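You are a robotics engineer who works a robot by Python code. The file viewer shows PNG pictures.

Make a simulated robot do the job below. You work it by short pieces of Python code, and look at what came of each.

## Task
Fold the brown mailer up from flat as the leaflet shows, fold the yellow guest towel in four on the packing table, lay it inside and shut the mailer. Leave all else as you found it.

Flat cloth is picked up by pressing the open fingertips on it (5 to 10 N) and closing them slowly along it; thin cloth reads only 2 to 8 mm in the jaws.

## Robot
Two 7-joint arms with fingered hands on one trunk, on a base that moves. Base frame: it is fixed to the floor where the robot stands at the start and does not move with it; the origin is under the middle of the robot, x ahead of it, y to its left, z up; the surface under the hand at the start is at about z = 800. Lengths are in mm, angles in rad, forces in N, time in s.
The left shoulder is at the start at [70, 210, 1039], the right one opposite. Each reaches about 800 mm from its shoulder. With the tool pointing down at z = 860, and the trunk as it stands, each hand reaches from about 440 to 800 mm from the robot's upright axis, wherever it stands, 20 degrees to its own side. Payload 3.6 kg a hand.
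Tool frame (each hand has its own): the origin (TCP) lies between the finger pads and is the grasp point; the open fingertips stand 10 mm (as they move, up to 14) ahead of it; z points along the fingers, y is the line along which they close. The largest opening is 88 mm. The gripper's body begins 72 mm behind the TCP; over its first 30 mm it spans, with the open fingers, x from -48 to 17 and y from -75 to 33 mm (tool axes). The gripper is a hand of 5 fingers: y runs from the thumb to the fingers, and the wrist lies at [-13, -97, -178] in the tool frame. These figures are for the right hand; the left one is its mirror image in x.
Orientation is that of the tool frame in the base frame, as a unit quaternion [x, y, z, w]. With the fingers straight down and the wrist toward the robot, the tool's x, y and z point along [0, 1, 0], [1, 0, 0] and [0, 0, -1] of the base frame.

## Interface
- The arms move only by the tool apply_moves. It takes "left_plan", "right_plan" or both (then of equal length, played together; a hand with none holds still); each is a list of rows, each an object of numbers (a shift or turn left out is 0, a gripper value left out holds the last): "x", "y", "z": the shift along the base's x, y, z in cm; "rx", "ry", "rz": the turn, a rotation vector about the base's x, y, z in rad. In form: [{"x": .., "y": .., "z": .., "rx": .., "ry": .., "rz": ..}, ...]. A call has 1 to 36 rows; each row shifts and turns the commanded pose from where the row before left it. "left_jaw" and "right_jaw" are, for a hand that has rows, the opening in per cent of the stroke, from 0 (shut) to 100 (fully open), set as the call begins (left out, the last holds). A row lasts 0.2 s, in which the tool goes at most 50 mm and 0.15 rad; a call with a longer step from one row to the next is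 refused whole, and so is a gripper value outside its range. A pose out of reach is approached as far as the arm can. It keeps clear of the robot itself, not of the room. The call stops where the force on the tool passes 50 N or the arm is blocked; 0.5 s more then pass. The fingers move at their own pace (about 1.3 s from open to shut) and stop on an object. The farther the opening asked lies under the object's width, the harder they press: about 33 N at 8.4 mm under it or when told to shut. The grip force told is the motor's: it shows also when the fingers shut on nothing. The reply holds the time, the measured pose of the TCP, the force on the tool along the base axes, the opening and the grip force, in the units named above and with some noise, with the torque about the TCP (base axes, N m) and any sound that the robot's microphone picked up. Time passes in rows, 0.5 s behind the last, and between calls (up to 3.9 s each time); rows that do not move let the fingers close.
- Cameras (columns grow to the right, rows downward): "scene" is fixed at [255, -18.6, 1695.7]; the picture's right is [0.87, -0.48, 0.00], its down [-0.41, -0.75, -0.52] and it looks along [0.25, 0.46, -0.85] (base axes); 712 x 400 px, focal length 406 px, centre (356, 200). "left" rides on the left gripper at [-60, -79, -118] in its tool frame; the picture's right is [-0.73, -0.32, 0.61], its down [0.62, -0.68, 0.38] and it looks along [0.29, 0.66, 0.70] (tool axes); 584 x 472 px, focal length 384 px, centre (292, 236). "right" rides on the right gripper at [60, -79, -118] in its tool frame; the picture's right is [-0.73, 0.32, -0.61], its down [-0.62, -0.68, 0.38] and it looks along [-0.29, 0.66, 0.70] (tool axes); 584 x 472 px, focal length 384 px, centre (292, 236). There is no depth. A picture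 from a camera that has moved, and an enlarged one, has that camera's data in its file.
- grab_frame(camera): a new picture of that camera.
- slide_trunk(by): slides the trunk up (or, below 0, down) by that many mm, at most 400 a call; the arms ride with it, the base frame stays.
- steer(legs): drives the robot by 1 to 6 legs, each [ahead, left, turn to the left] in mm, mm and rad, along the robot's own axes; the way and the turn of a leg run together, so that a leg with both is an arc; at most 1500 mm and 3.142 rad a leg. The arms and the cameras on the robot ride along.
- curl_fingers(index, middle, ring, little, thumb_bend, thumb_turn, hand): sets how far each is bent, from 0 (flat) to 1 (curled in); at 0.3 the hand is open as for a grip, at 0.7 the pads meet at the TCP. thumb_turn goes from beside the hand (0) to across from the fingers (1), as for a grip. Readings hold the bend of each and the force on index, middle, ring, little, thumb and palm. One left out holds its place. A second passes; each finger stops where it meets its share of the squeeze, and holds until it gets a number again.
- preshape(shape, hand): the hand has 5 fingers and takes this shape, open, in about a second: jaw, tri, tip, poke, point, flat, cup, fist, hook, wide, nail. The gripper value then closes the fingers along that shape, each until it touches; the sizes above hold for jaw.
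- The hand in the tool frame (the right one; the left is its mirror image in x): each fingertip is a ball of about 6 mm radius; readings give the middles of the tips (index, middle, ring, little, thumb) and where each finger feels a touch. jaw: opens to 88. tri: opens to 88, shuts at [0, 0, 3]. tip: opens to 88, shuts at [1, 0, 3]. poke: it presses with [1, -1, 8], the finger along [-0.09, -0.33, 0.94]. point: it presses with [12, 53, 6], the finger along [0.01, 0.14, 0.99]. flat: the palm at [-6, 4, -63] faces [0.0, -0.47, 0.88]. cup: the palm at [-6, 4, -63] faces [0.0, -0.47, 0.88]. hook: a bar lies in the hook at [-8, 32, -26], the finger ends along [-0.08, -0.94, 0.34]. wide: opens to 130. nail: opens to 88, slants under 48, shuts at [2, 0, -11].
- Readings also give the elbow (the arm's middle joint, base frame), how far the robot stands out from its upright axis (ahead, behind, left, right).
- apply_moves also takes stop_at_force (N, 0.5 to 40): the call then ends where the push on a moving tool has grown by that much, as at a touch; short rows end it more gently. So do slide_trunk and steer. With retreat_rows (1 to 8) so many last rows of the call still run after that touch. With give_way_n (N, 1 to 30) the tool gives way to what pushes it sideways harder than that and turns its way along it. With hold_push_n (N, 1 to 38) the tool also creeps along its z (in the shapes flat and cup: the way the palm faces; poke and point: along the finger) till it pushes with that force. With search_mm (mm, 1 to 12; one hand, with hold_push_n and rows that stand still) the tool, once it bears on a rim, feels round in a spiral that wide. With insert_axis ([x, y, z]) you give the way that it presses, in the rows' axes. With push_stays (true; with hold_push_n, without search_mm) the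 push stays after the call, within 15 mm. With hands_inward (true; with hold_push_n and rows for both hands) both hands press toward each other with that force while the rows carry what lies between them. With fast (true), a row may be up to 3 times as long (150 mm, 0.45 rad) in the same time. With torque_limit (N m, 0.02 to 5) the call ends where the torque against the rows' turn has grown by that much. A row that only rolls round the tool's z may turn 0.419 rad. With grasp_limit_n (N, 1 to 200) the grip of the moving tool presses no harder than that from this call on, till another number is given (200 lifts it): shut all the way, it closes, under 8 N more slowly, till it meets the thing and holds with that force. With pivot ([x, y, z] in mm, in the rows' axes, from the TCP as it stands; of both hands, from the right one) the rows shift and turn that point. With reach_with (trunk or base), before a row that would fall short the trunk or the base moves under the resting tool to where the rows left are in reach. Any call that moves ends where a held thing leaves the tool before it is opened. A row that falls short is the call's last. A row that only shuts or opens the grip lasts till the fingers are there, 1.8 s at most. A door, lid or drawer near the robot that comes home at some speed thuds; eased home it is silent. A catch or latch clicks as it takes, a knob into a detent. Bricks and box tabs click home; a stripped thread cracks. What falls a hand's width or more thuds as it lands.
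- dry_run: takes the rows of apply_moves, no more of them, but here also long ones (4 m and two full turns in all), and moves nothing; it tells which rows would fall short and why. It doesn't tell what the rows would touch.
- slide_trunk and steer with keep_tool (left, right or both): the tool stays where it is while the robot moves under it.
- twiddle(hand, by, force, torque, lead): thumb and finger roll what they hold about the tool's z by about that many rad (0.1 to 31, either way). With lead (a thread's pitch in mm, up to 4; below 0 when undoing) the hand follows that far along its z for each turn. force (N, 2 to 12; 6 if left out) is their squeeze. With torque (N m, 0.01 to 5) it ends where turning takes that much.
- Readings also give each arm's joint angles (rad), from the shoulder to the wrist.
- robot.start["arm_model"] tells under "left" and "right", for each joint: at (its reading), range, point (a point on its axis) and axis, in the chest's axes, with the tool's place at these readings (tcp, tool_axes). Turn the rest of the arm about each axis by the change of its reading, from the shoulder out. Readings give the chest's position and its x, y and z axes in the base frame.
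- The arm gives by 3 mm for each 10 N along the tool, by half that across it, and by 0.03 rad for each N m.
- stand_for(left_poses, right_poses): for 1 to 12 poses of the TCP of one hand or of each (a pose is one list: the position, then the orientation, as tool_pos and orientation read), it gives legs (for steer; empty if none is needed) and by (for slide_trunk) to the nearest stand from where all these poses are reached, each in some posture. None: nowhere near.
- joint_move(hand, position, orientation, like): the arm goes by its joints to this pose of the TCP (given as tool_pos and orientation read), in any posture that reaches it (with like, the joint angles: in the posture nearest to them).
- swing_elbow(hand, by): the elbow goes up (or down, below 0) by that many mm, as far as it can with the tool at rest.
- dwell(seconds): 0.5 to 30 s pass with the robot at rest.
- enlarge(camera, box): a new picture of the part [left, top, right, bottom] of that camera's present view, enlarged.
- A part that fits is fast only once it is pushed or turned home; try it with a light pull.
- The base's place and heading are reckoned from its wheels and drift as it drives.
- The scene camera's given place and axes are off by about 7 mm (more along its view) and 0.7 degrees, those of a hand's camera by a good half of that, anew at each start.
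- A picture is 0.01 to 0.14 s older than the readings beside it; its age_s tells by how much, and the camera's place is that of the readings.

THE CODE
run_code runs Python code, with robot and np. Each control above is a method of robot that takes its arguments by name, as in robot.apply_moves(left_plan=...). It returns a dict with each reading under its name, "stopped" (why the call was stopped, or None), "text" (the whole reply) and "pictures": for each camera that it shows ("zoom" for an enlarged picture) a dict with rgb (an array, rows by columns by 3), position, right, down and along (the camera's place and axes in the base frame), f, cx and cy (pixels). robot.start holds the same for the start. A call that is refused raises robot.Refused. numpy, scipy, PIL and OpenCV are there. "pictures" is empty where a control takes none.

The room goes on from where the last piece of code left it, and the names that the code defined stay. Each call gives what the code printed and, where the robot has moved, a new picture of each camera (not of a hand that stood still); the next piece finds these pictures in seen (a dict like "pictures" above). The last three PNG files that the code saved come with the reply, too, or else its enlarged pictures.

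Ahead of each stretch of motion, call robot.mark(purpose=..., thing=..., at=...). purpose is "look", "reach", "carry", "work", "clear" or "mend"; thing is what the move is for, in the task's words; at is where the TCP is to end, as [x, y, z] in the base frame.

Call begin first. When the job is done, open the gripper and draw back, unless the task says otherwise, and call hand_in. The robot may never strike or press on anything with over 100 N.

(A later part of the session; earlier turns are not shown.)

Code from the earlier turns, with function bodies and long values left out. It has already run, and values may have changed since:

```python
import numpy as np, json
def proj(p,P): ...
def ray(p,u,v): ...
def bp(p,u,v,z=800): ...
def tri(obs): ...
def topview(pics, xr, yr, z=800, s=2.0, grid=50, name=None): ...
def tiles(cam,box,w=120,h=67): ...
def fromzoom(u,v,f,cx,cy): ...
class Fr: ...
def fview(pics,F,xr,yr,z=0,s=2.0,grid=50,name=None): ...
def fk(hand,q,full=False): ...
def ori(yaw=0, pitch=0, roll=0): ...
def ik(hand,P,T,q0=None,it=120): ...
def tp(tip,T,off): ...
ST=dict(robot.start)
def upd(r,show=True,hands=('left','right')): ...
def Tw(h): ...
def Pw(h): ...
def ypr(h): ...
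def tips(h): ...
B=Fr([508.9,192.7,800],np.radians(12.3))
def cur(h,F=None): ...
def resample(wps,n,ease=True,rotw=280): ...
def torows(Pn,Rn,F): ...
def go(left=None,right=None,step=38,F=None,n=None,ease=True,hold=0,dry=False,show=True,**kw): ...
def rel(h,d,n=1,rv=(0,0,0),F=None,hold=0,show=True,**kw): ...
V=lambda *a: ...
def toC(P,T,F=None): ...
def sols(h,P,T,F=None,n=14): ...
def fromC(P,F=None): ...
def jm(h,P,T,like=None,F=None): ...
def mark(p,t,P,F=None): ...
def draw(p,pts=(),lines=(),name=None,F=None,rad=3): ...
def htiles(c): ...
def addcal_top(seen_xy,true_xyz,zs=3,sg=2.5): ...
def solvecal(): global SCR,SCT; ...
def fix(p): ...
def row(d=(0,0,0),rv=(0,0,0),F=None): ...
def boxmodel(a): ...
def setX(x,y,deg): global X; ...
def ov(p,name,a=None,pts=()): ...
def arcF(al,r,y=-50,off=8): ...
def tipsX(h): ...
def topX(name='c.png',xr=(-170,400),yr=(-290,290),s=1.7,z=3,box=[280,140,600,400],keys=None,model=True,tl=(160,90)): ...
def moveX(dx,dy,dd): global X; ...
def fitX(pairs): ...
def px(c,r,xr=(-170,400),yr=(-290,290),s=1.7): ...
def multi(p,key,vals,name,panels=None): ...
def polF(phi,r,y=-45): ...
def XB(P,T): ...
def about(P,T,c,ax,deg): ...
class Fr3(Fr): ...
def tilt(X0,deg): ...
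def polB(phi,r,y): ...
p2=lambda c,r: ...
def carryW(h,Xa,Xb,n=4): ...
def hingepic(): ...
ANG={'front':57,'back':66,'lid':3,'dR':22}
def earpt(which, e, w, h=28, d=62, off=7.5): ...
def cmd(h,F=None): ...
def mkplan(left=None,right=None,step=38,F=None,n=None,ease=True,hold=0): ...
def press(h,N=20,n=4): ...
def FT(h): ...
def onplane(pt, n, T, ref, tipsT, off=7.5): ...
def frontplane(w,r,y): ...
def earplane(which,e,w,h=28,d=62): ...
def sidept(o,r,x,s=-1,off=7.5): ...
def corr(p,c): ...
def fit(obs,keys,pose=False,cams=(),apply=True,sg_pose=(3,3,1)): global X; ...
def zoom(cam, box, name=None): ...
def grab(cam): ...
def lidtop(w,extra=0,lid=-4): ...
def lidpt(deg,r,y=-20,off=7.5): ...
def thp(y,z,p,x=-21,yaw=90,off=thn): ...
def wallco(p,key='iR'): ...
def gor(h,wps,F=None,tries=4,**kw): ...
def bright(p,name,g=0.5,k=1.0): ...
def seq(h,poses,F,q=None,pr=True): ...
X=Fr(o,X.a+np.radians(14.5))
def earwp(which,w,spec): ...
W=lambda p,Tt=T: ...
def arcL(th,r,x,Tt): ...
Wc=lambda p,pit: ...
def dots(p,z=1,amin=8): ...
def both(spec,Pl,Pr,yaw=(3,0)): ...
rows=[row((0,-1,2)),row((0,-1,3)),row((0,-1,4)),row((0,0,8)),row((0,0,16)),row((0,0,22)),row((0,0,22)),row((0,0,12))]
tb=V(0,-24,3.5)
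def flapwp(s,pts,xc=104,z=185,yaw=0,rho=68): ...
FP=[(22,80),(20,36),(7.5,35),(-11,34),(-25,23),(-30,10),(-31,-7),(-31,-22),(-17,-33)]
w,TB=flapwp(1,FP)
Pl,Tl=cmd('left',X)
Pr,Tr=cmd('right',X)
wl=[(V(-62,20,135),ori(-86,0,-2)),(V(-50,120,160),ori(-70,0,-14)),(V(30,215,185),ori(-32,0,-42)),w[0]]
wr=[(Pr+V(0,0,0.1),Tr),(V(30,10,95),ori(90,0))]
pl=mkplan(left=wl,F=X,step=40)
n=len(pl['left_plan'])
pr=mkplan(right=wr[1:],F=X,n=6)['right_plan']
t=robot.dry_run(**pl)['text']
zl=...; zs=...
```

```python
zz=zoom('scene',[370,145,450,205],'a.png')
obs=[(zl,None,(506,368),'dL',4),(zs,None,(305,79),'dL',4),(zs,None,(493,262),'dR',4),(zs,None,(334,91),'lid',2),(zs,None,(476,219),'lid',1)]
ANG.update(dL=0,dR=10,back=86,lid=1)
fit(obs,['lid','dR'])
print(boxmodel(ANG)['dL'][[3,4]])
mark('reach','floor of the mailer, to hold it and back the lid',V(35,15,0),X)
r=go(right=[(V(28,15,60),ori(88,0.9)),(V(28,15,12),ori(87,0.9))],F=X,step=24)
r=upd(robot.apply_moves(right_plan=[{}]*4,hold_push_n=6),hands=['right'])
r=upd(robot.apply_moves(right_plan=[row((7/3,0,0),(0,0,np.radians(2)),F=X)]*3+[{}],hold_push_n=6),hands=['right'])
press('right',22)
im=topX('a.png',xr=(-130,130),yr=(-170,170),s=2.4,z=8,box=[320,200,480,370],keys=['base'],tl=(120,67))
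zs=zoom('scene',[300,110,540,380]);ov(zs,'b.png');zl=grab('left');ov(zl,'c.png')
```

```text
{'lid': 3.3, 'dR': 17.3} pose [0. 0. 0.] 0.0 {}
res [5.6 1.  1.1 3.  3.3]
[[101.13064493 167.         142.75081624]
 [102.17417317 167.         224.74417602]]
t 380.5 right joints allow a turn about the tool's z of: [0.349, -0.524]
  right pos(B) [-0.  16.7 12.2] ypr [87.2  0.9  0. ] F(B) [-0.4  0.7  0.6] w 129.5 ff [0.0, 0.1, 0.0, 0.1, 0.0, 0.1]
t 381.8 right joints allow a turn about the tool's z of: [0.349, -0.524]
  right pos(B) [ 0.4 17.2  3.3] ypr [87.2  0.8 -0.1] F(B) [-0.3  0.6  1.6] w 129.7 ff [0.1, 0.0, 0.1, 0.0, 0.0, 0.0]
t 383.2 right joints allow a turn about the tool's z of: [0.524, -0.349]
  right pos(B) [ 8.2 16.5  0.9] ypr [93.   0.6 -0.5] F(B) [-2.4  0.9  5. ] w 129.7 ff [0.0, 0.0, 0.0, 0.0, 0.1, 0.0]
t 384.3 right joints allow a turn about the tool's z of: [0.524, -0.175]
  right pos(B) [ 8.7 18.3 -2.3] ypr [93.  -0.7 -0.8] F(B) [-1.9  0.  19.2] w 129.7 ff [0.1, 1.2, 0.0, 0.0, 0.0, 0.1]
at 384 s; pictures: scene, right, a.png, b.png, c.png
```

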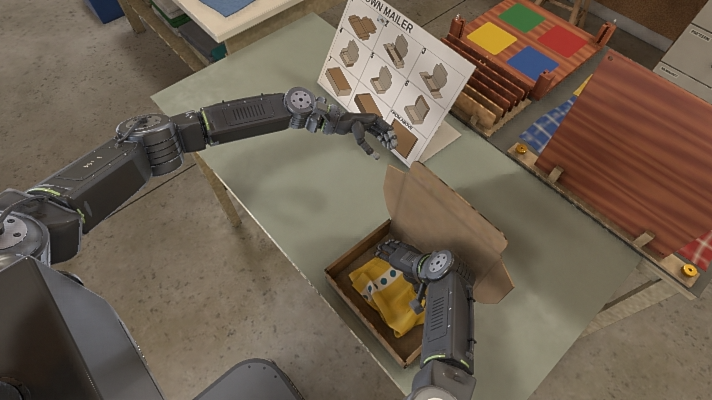

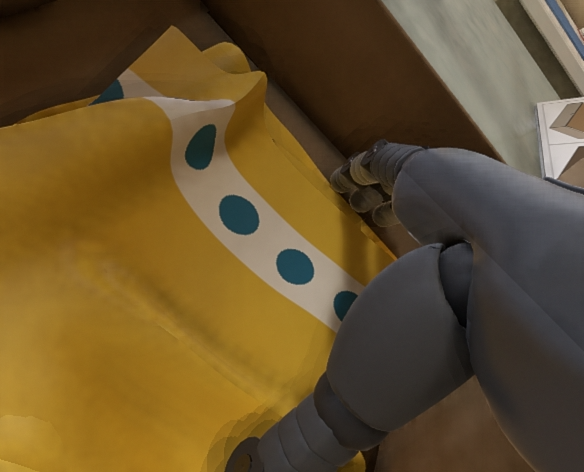

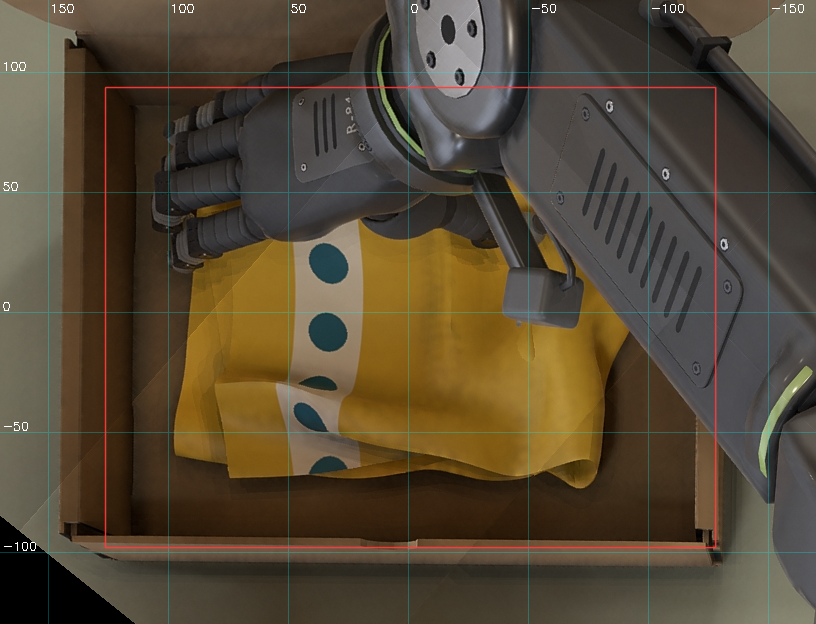

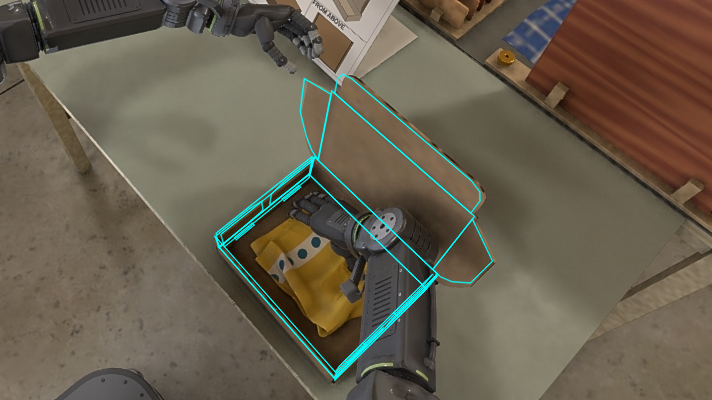

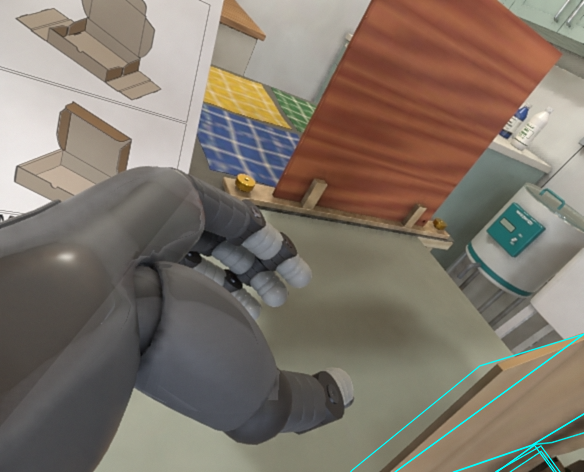

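```python
def sh(w,d): return [(P+V(*d),T) for P,T in w]
w,TB=flapwp(1,FP,xc=103);w=sh(w,(0,-4,0))
mark('work','left dust flap of the mailer, fold it in',w[4][0],X)
r=go(left=w[1:5],F=X,step=14)
print(tipsX('left'),ST['left_touch'],ST['right_force'])
ANG['dL']=65
zs=zoom('scene',[350,120,470,240]);ov(zs,'b.png');zl=grab('left');ov(zl,'c.png')
```

```text
t 386.9 left joints allow a turn about the tool's z of: [1.047, -1.92]
  left pos(B) [ 75.9 142.9 183.6] ypr [ -0.   -0.4 -68.4] F(B) [ 4.3  2.5 -1.7] w 34.2 ff [0.1, 0.1, 0.0, 0.0, 5.1, 0.0]
[[126.8 136.1 186.9]
 [126.7 141.7 174. ]
 [125.7 149.1 162.1]
 [129.2 163.6 153.7]
 [ 80.  139.7 182.1]] [None, None, None, None, [-1.5, -29.7, 4.3]] [-2.9, -0.5, 22.3]
at 387 s; pictures: scene, left, b.png, c.png
```

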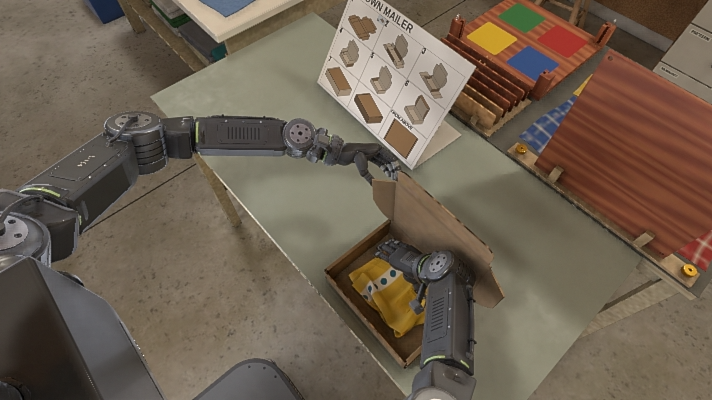

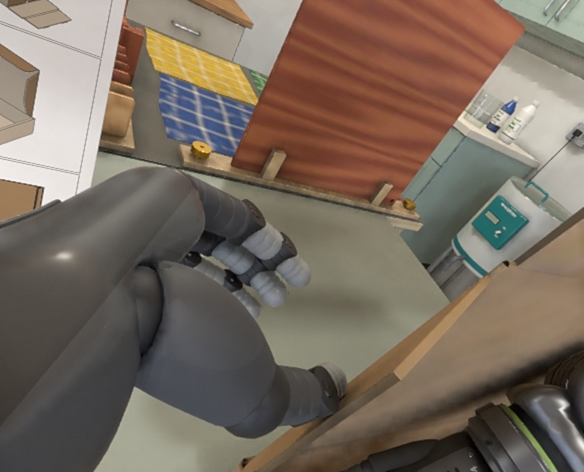

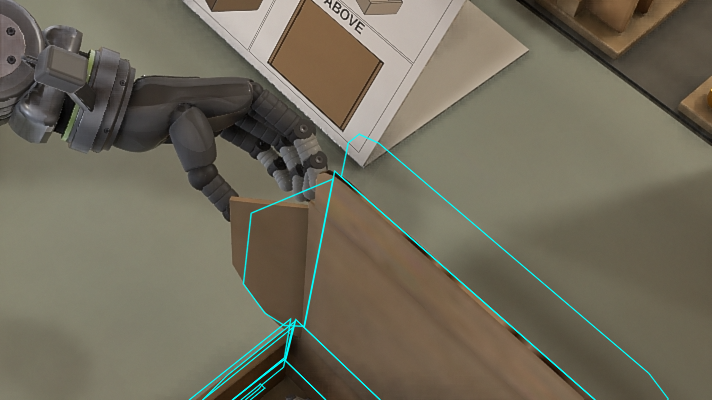

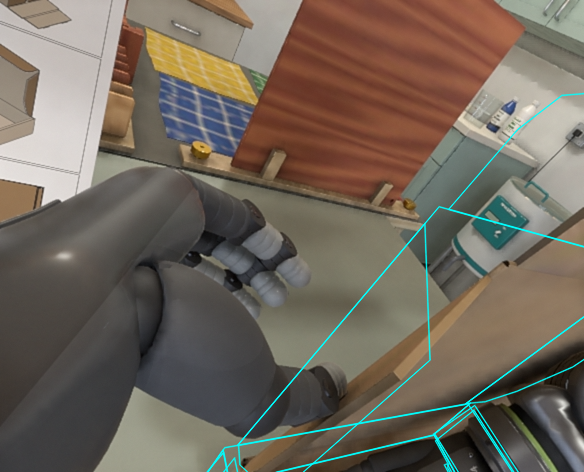

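```python
obs=[(zl,None,(399,378),'dL',4),(zl,None,(503,265),'lid',2),(zs,None,(231,198),'dL',4),(zs,None,(233,264),'dL',3),(zs,None,(309,201),'lid',2),(zs,None,(296,320),'lid',3)]
ANG.update(dL=40,lid=10)
fit(obs,['lid','dL','back'])
M=boxmodel(ANG);print(M['lid'][[3,2]],M['dL'][[3,4]])
def crease(z=185):
    M=boxmodel(ANG)['lid'];a,b=M[3],M[2];return a+(b-a)*(z-a[2])/(b[2]-a[2])
print(crease());ov(zl,'c.png')
```

```text
{'lid': 8.7, 'dL': 34.4, 'back': 87.5} pose [0. 0. 0.] 0.0 {}
res [5.5 6.3 4.9 3.  4.4 7.5]
[[ 98.58300467 117.5         60.34294728]
 [ 78.34768167 117.5        247.75367724]] [[ 61.89237458 158.32240021 139.36085225]
 [ 53.0897407  158.32240021 220.88700533]]
[ 85.12339258 117.5        185.        ]
at 387 s; pictures: c.png
```

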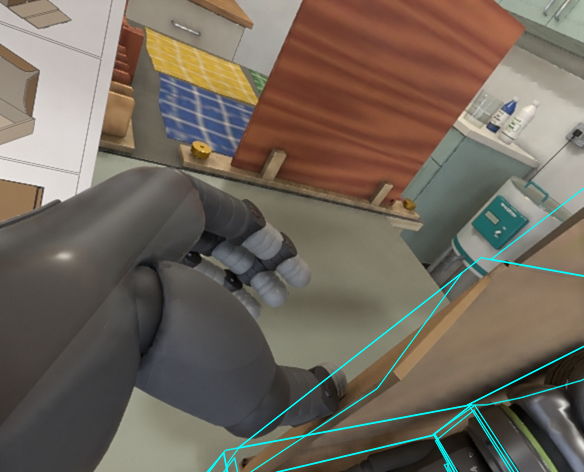

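```python
Wt=lambda x,y,T=TB,z=184:(tp(V(x,y,z),T,tb),T)
r=go(left=[Wt(64,140),Wt(56,127),Wt(56,108),Wt(59,92)],F=X,step=12)
print(tipsX('left'),ST['left_touch'],ST['right_force'])
ANG['dL']=135
zs=zoom('scene',[350,120,470,240]);ov(zs,'b.png');zl=grab('left');ov(zl,'c.png')
```

```text
t 389.0 left joints allow a turn about the tool's z of: [1.222, -2.094]
  left pos(B) [ 54.9  97.7 184.8] ypr [ -0.1   0.3 -67.9] F(B) [-0.8  2.6  0.9] w 39.0 ff [0.6, 0.3, 0.1, 0.0, 2.2, 0.0]
[[106.3  90.8 188.9]
 [105.8  96.5 175.5]
 [105.  104.1 163.6]
 [108.5 118.6 155.4]
 [ 53.8  92.6 184.7]] [[-5.6, 19.2, 3.4], None, None, None, [-2.9, -24.8, 7.6]] [-3.9, -2.2, 21.5]
at 389 s; pictures: scene, left, b.png, c.png
```

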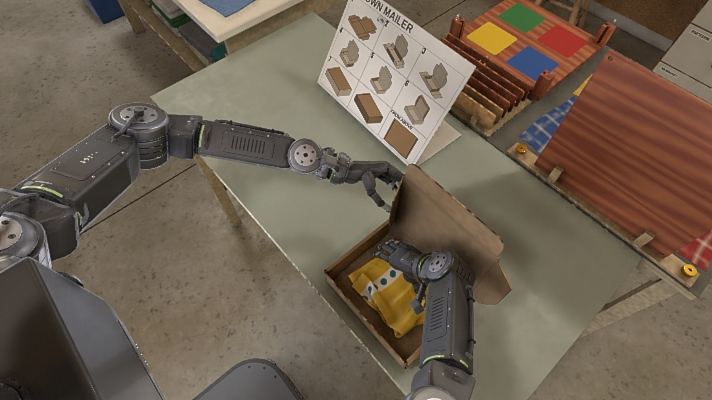

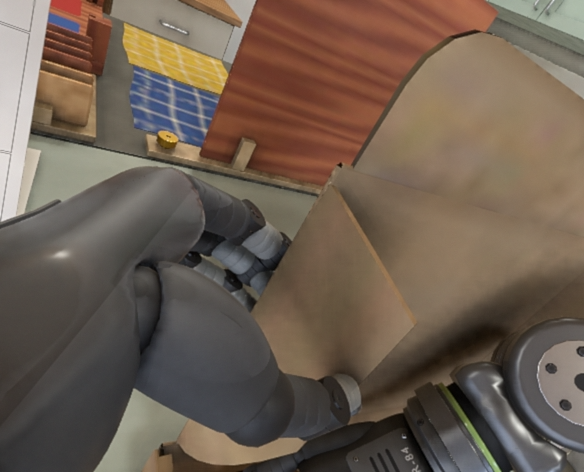

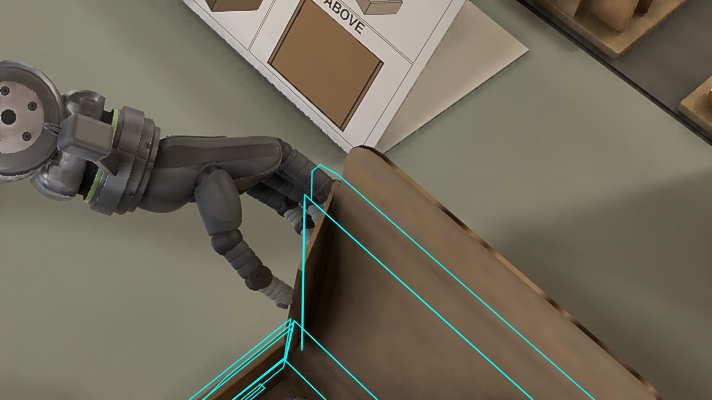

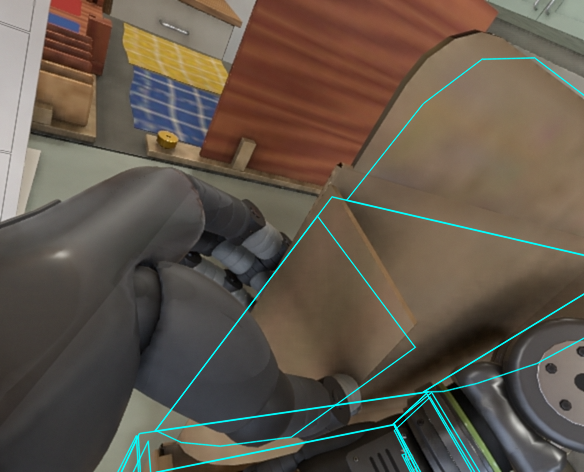

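```python
r=upd(robot.apply_moves(left_plan=[row((6,-3,0),F=X),row((6,-4,0),F=X),{},{},{}],left_jaw=7,grasp_limit_n=10),hands=['left'])
print(tipsX('left'),ST['left_touch'])
zl=grab('left');multi(zl,'dL',[150,165,178],'c.png',);zs=zoom('scene',[350,120,470,240],'b.png')
```

```text
t 390.6 left joints allow a turn about the tool's z of: [1.222, -1.92]
  left pos(B) [ 68.5  90.4 185.8] ypr [  0.3   0.4 -67.9] F(B) [ 0.4  2.8 -0.2] w 18.3 ff [4.4, 1.4, 0.0, 0.0, 4.5, 0.0]
[[106.8  84.8 190.6]
 [106.6  90.2 176.5]
 [109.6  96.9 165.1]
 [106.  110.9 156.3]
 [ 81.9  88.3 184.9]] [[-4.5, 8.7, 2.1], [8.6, 8.2, 1.6], None, None, [-0.6, -7.5, 3.9]]
at 391 s; pictures: scene, left, c.png, b.png
```

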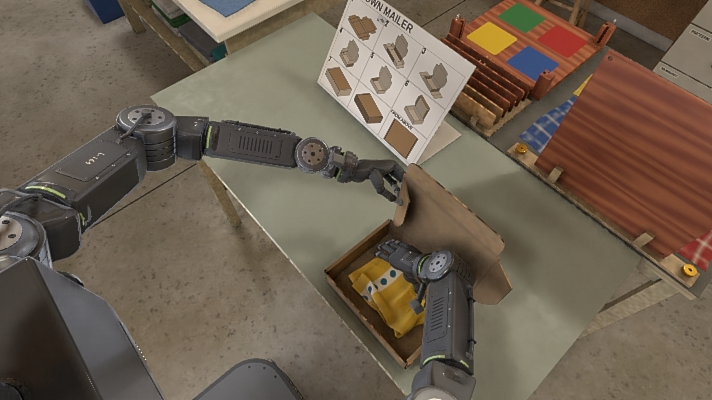

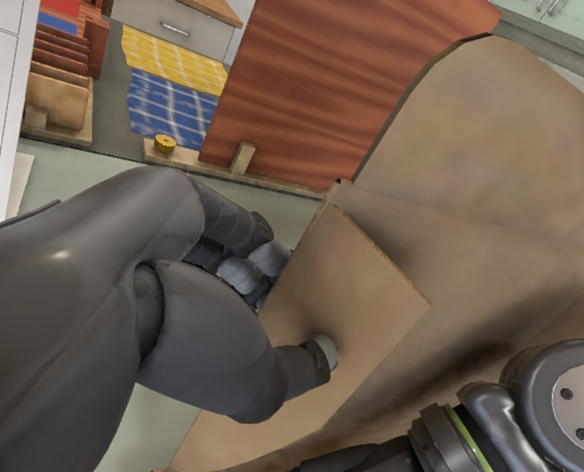

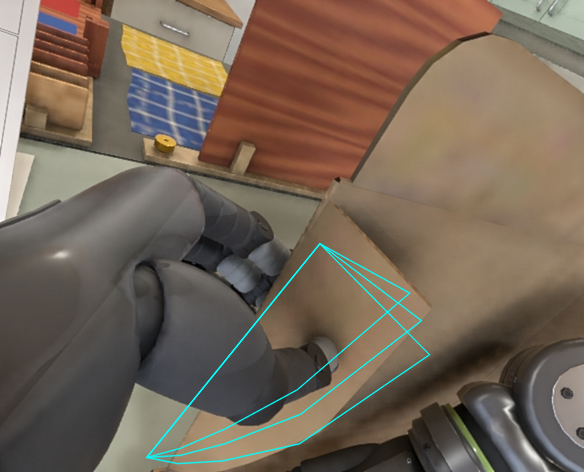

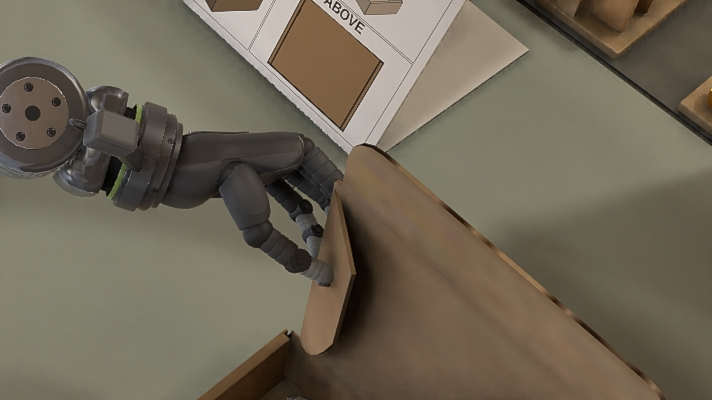

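```python
obs=[(zs,None,(355,273),'dL',4),(zs,None,(337,340),'dL',3),(zs,None,(339,181),'lid',2),(zs,None,(290,331),'oL',2)]
ANG.update(dL=158,lid=3,back=86)
fit(obs,['lid','dL'],pose=True,sg_pose=(3,3,.5));ov(zs,'b.png');print(B.l(X.o),crease())
zs1=zoom('scene',[300,110,540,380]);ov(zs1,'a.png');
```

```text
{'lid': 2.5, 'dL': 150.0} pose [-5.1 -5.6  0. ] 0.05 {}
res [0.2 0.8 1.1 1.9]
[-31.14794011  -3.56966231   0.        ] [103.34453648 117.5        185.        ]
at 392 s; pictures: b.png, a.png
```

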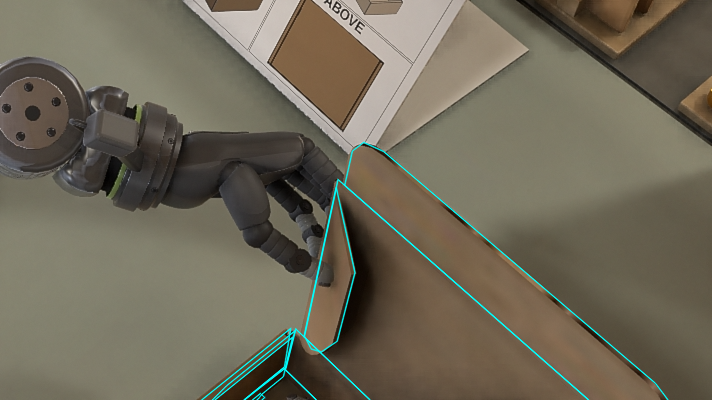

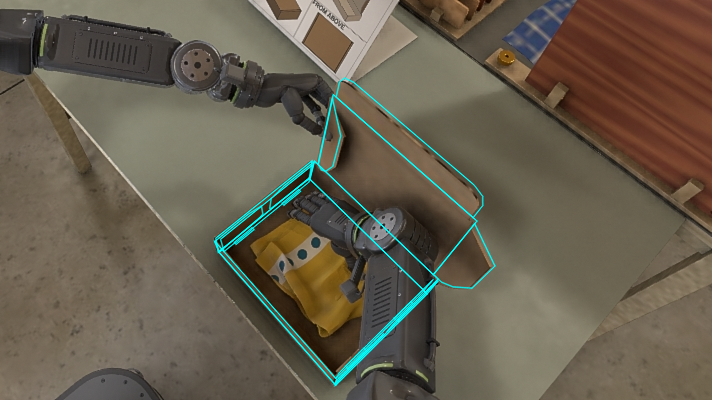

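```python
r=upd(robot.apply_moves(left_plan=[row((2,-1,0),F=X),{},{},{}],left_jaw=5,grasp_limit_n=18),hands=['left'])
print(tipsX('left'),ST['left_touch'])
zs=zoom('scene',[350,120,470,240]);multi(zs,'dL',[160,170],'b.png');
```

```text
t 393.3 left joints allow a turn about the tool's z of: [1.222, -1.92]
  left pos(B) [ 71.4  89.8 186.7] ypr [  0.3   0.4 -67.9] F(B) [0.8 3.8 0.2] w 8.3 ff [2.3, 1.3, 0.1, 0.1, 3.5, 0.0]
[[110.1  89.5 191.2]
 [110.2  94.7 177.8]
 [113.8 102.1 165.9]
 [107.2 115.6 157.1]
 [ 94.   91.9 185.7]] [[-5.0, 2.3, 2.3], [9.0, 1.9, 2.2], None, None, [-0.7, -4.0, 1.9]]
at 393 s; pictures: scene, left, b.png
```

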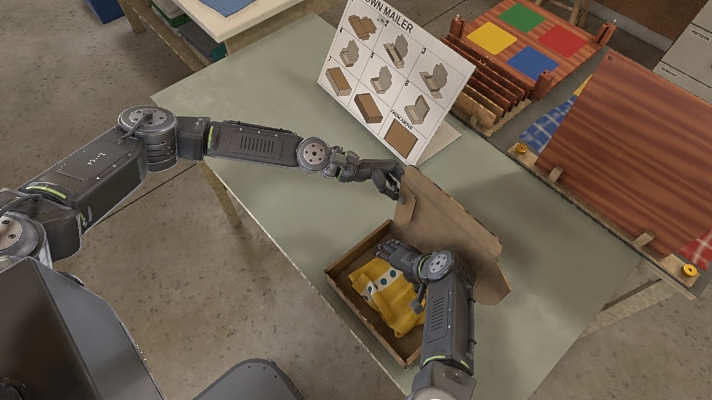

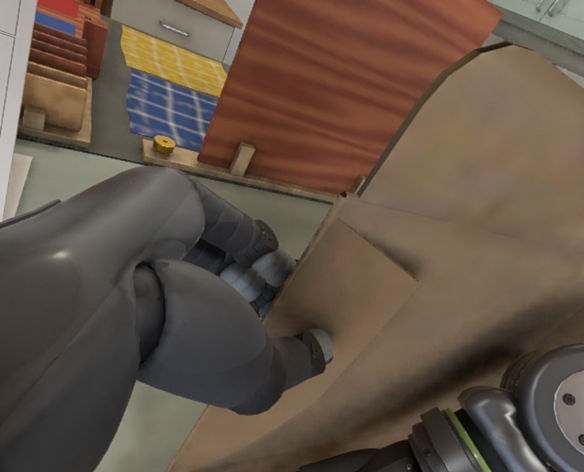

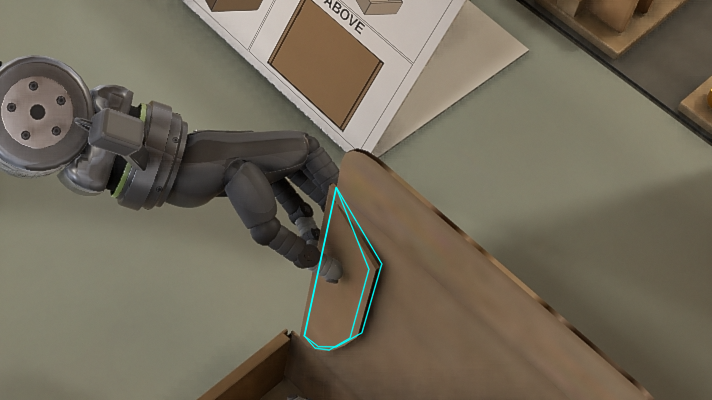

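```python
Pl,Tl=cur('left',X);Pr,Tr=cur('right',X)
wR,TR=flapwp(-1,FP,xc=103)
wl=[(Pl+V(-8,10,0),Tl),(Pl+V(-16,50,0),Tl),(Pl+V(-22,95,0),Tl),(V(10,215,175),ori(-35,0,-40)),(V(-25,130,150),ori(-75,0,-10))]
wr=[(Pr+V(-3,0,30),Tr),(V(5,-10,105),ori(88,0)),(V(-20,-120,140),ori(72,0,12)),(V(30,-218,185),ori(32,0,42)),wR[0]]
pl=mkplan(left=wl,F=X,n=17);pl['left_plan']=[{},{}]+pl['left_plan'];pl['right_plan']=mkplan(right=wr,F=X,n=19)['right_plan']
t=robot.dry_run(**pl)['text'];print(t[:60])
mark('reach','right dust flap of the mailer',wR[0][0],X)
if 'fall short' not in t:
    r=upd(robot.apply_moves(**pl,left_jaw=90,right_jaw=100,grasp_limit_n=200))
    ANG['dL']=84
    zs=zoom('scene',[300,110,540,380]);ov(zs,'b.png');zl=grab('left');ov(zl,'c.png')
    im=topX('a.png',xr=(-130,130),yr=(-170,170),s=2.4,z=8,box=[320,200,480,370],keys=['base'],tl=(120,67))
```

```text
every row is in reach
left fingertips at the last pose, as n
t 398.7 left joints allow a turn about the tool's z of: [0.873, -2.967] | right joints allow a turn about the tool's z of: [1.396, -0.349]
  left pos(B) [-54.6 125.8 148.2] ypr [-75.   -0.3 -10.1] F(B) [-0.3  0.6  0.3] w 116.9 ff [0.1, 0.0, 0.0, 0.0, 0.1, 0.0]
  right pos(B) [ 116.4 -205.5  184. ] ypr [ 0.3 -0.3 68. ] F(B) [0.1 0.2 0.4] w 128.9 ff [0.0, 0.0, 0.1, 0.0, 0.1, 0.0]
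at 399 s; pictures: scene, right, left, b.png, c.png, a.png
```

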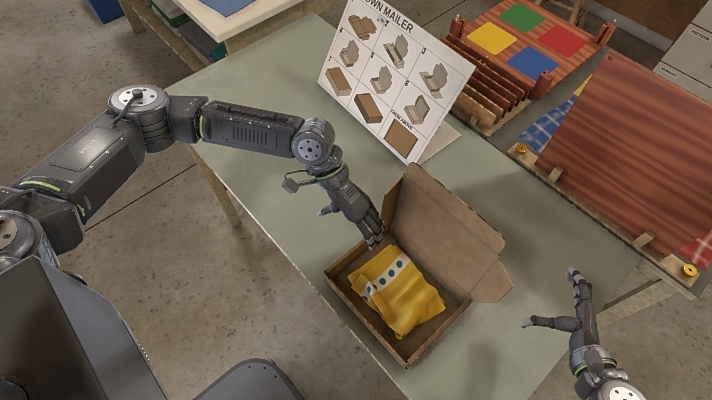

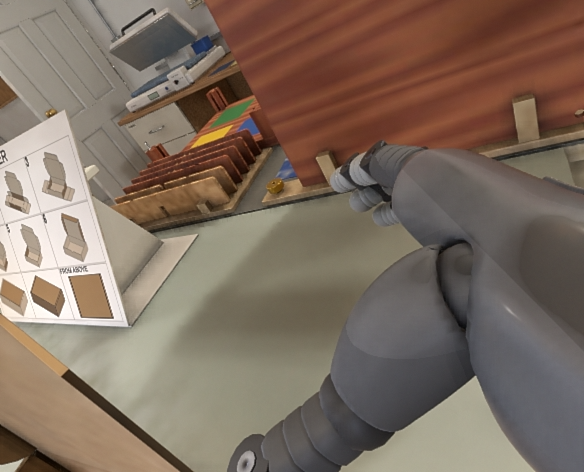

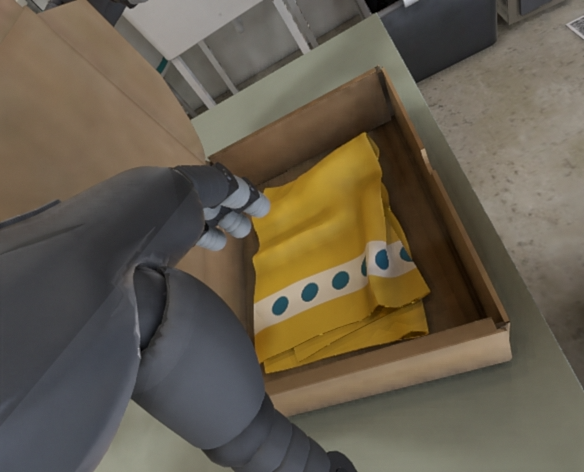

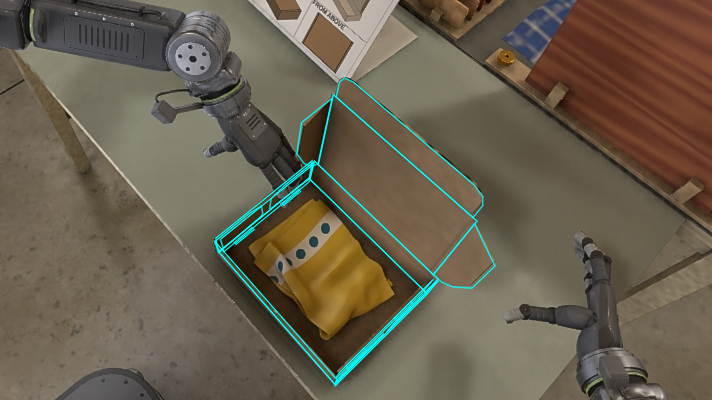

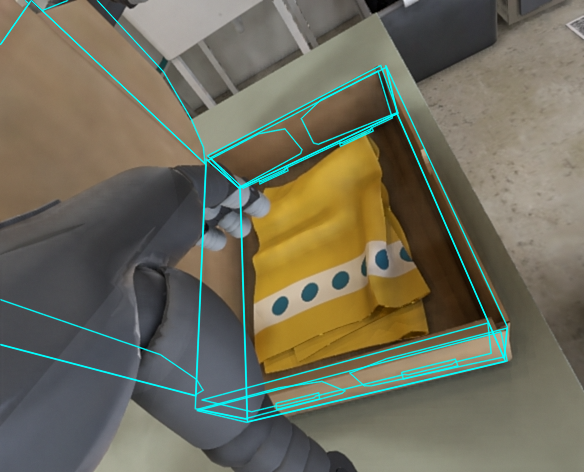

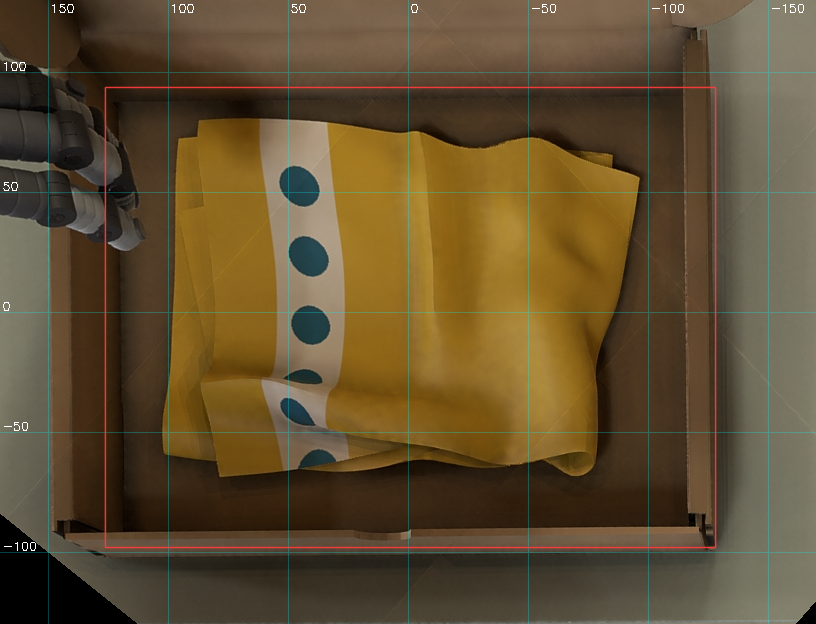

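```python
TA=ori(-94,0.5)
wl=[(V(-5,20,110),ori(-88,0,-2)),(V(30,-38,75),TA),(V(39,-39,40),TA),(V(39,-39,8),TA)]
pl=mkplan(left=wl,F=X,step=32);pl['right_plan']=[{}]*len(pl['left_plan'])
t=robot.dry_run(**pl)['text'];print(t[:60])
mark('reach','floor of the mailer, to hold it and back the lid',wl[-1][0],X)
if 'fall short' not in t:
    r=upd(robot.apply_moves(**pl,right_jaw=28))
    press('left',22,6);print(tipsX('left'),tipsX('right'))
    zs=zoom('scene',[300,110,540,380]);ov(zs,'b.png');zr=grab('right');ov(zr,'c.png')
```

```text
every row is in reach
left fingertips at the last pose, as n
t 401.4 left joints allow a turn about the tool's z of: [0.0, -0.524] | right joints allow a turn about the tool's z of: [1.396, -0.349]
  left pos(B) [  8.2 -42.4   5.9] ypr [-93.9   0.5   0.2] F(B) [-0.  -1.1  1.2] w 116.9 ff [0.0, 0.0, 0.0, 0.0, 0.0, 0.0]
  right pos(B) [ 116.3 -206.   184. ] ypr [ 0.3 -0.3 68.2] F(B) [ 0.9 -0.2  0.4] w 35.9 ff [0.1, 0.0, 0.0, 0.0, 0.1, 0.1]
t 403.2 left joints allow a turn about the tool's z of: [0.0, 0.0]
  left pos(B) [ 10.3 -42.5   2.2] ypr [-93.8  -0.2   0.5] F(B) [-0.1  2.9 25.6] w 116.2 ff [2.2, 4.3, 0.8, 0.0, 0.1, 0.0]
[[  32.4  -99.3    7.6]
 [  46.6 -104.6    9.5]
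 [  60.3 -100.2    7.7]
 [  73.4  -97.5   24.4]
 [  45.7   26.1    9.5]] [[ 169.9 -197.4  187.7]
 [ 170.1 -201.8  175.3]
 [ 171.9 -209.6  163.3]
 [ 172.8 -225.   154.4]
 [ 121.8 -199.5  183.1]]
at 403 s; pictures: scene, right, left, b.png, c.png
```

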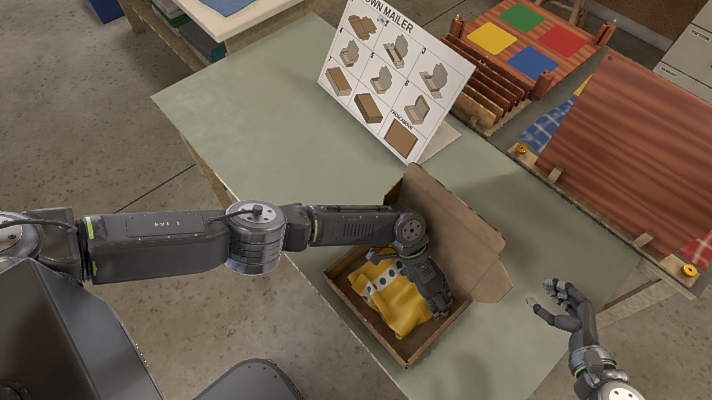

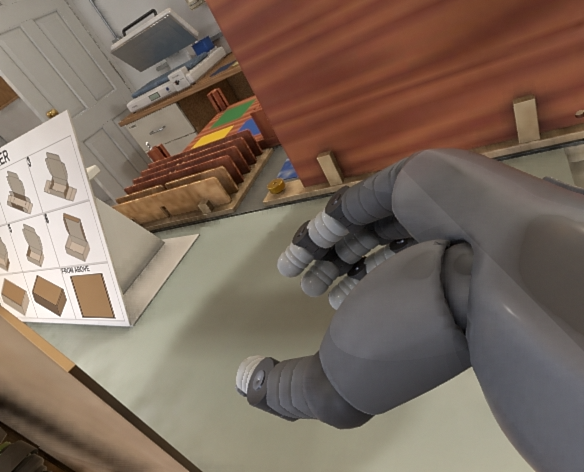

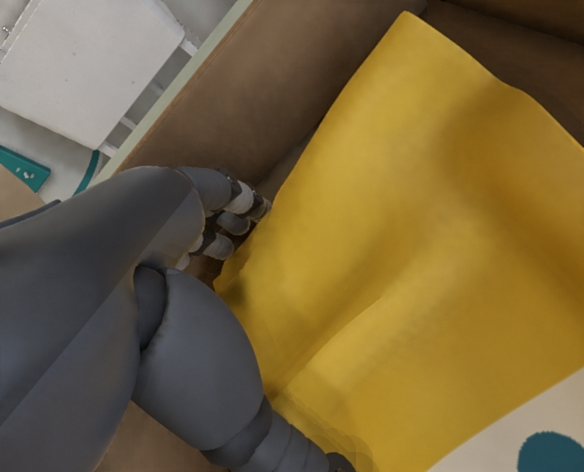

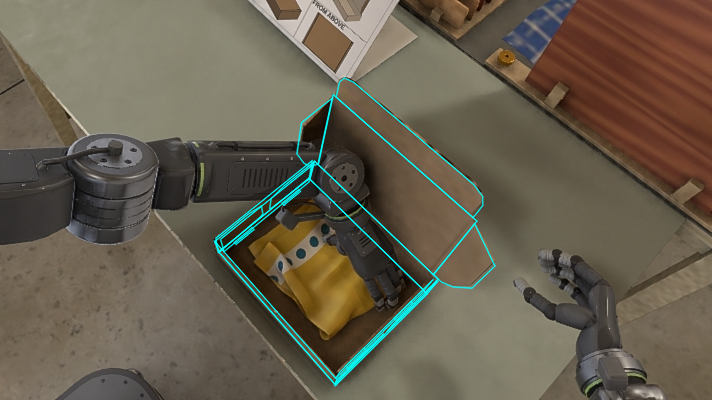

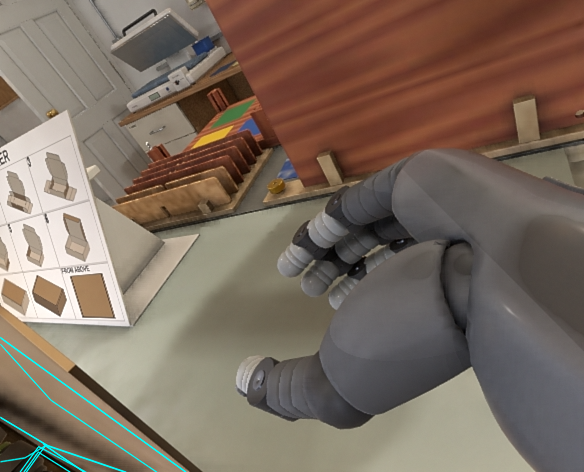

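```python
Wr=lambda x,y,z=184:(tp(V(x,y,z),TR,tb),TR)
mark('work','right dust flap of the mailer, fold it in',Wr(66,-98)[0],X)
r=go(right=[Wr(122,-156),Wr(108,-153),Wr(88,-151),Wr(70,-144)],F=X,step=15)
print(tipsX('right'),ST['right_touch'],ST['left_force'])
ANG.update(dR=58,lid=9)
zs=zoom('scene',[400,200,560,350]);ov(zs,'b.png');zr=grab('right');ov(zr,'c.png');zs1=zoom('scene',[300,110,540,380]);ov(zs1,'a.png');
```

```text
t 405.5 right joints allow a turn about the tool's z of: [1.745, -0.873]
  right pos(B) [  63.4 -151.2  185.8] ypr [-0.2  0.2 68.4] F(B) [ 4.3 -1.8 -0.2] w 34.5 ff [0.0, 0.0, 0.1, 0.1, 4.2, 0.0]
[[ 118.  -143.5  189.3]
 [ 118.2 -147.8  176.9]
 [ 120.  -155.6  164.8]
 [ 120.9 -170.9  155.8]
 [  74.2 -145.8  184.3]] [None, None, None, None, [2.1, -22.4, 9.2]] [-0.1, 3.8, 26.3]
at 406 s; pictures: scene, right, b.png, c.png, a.png
```

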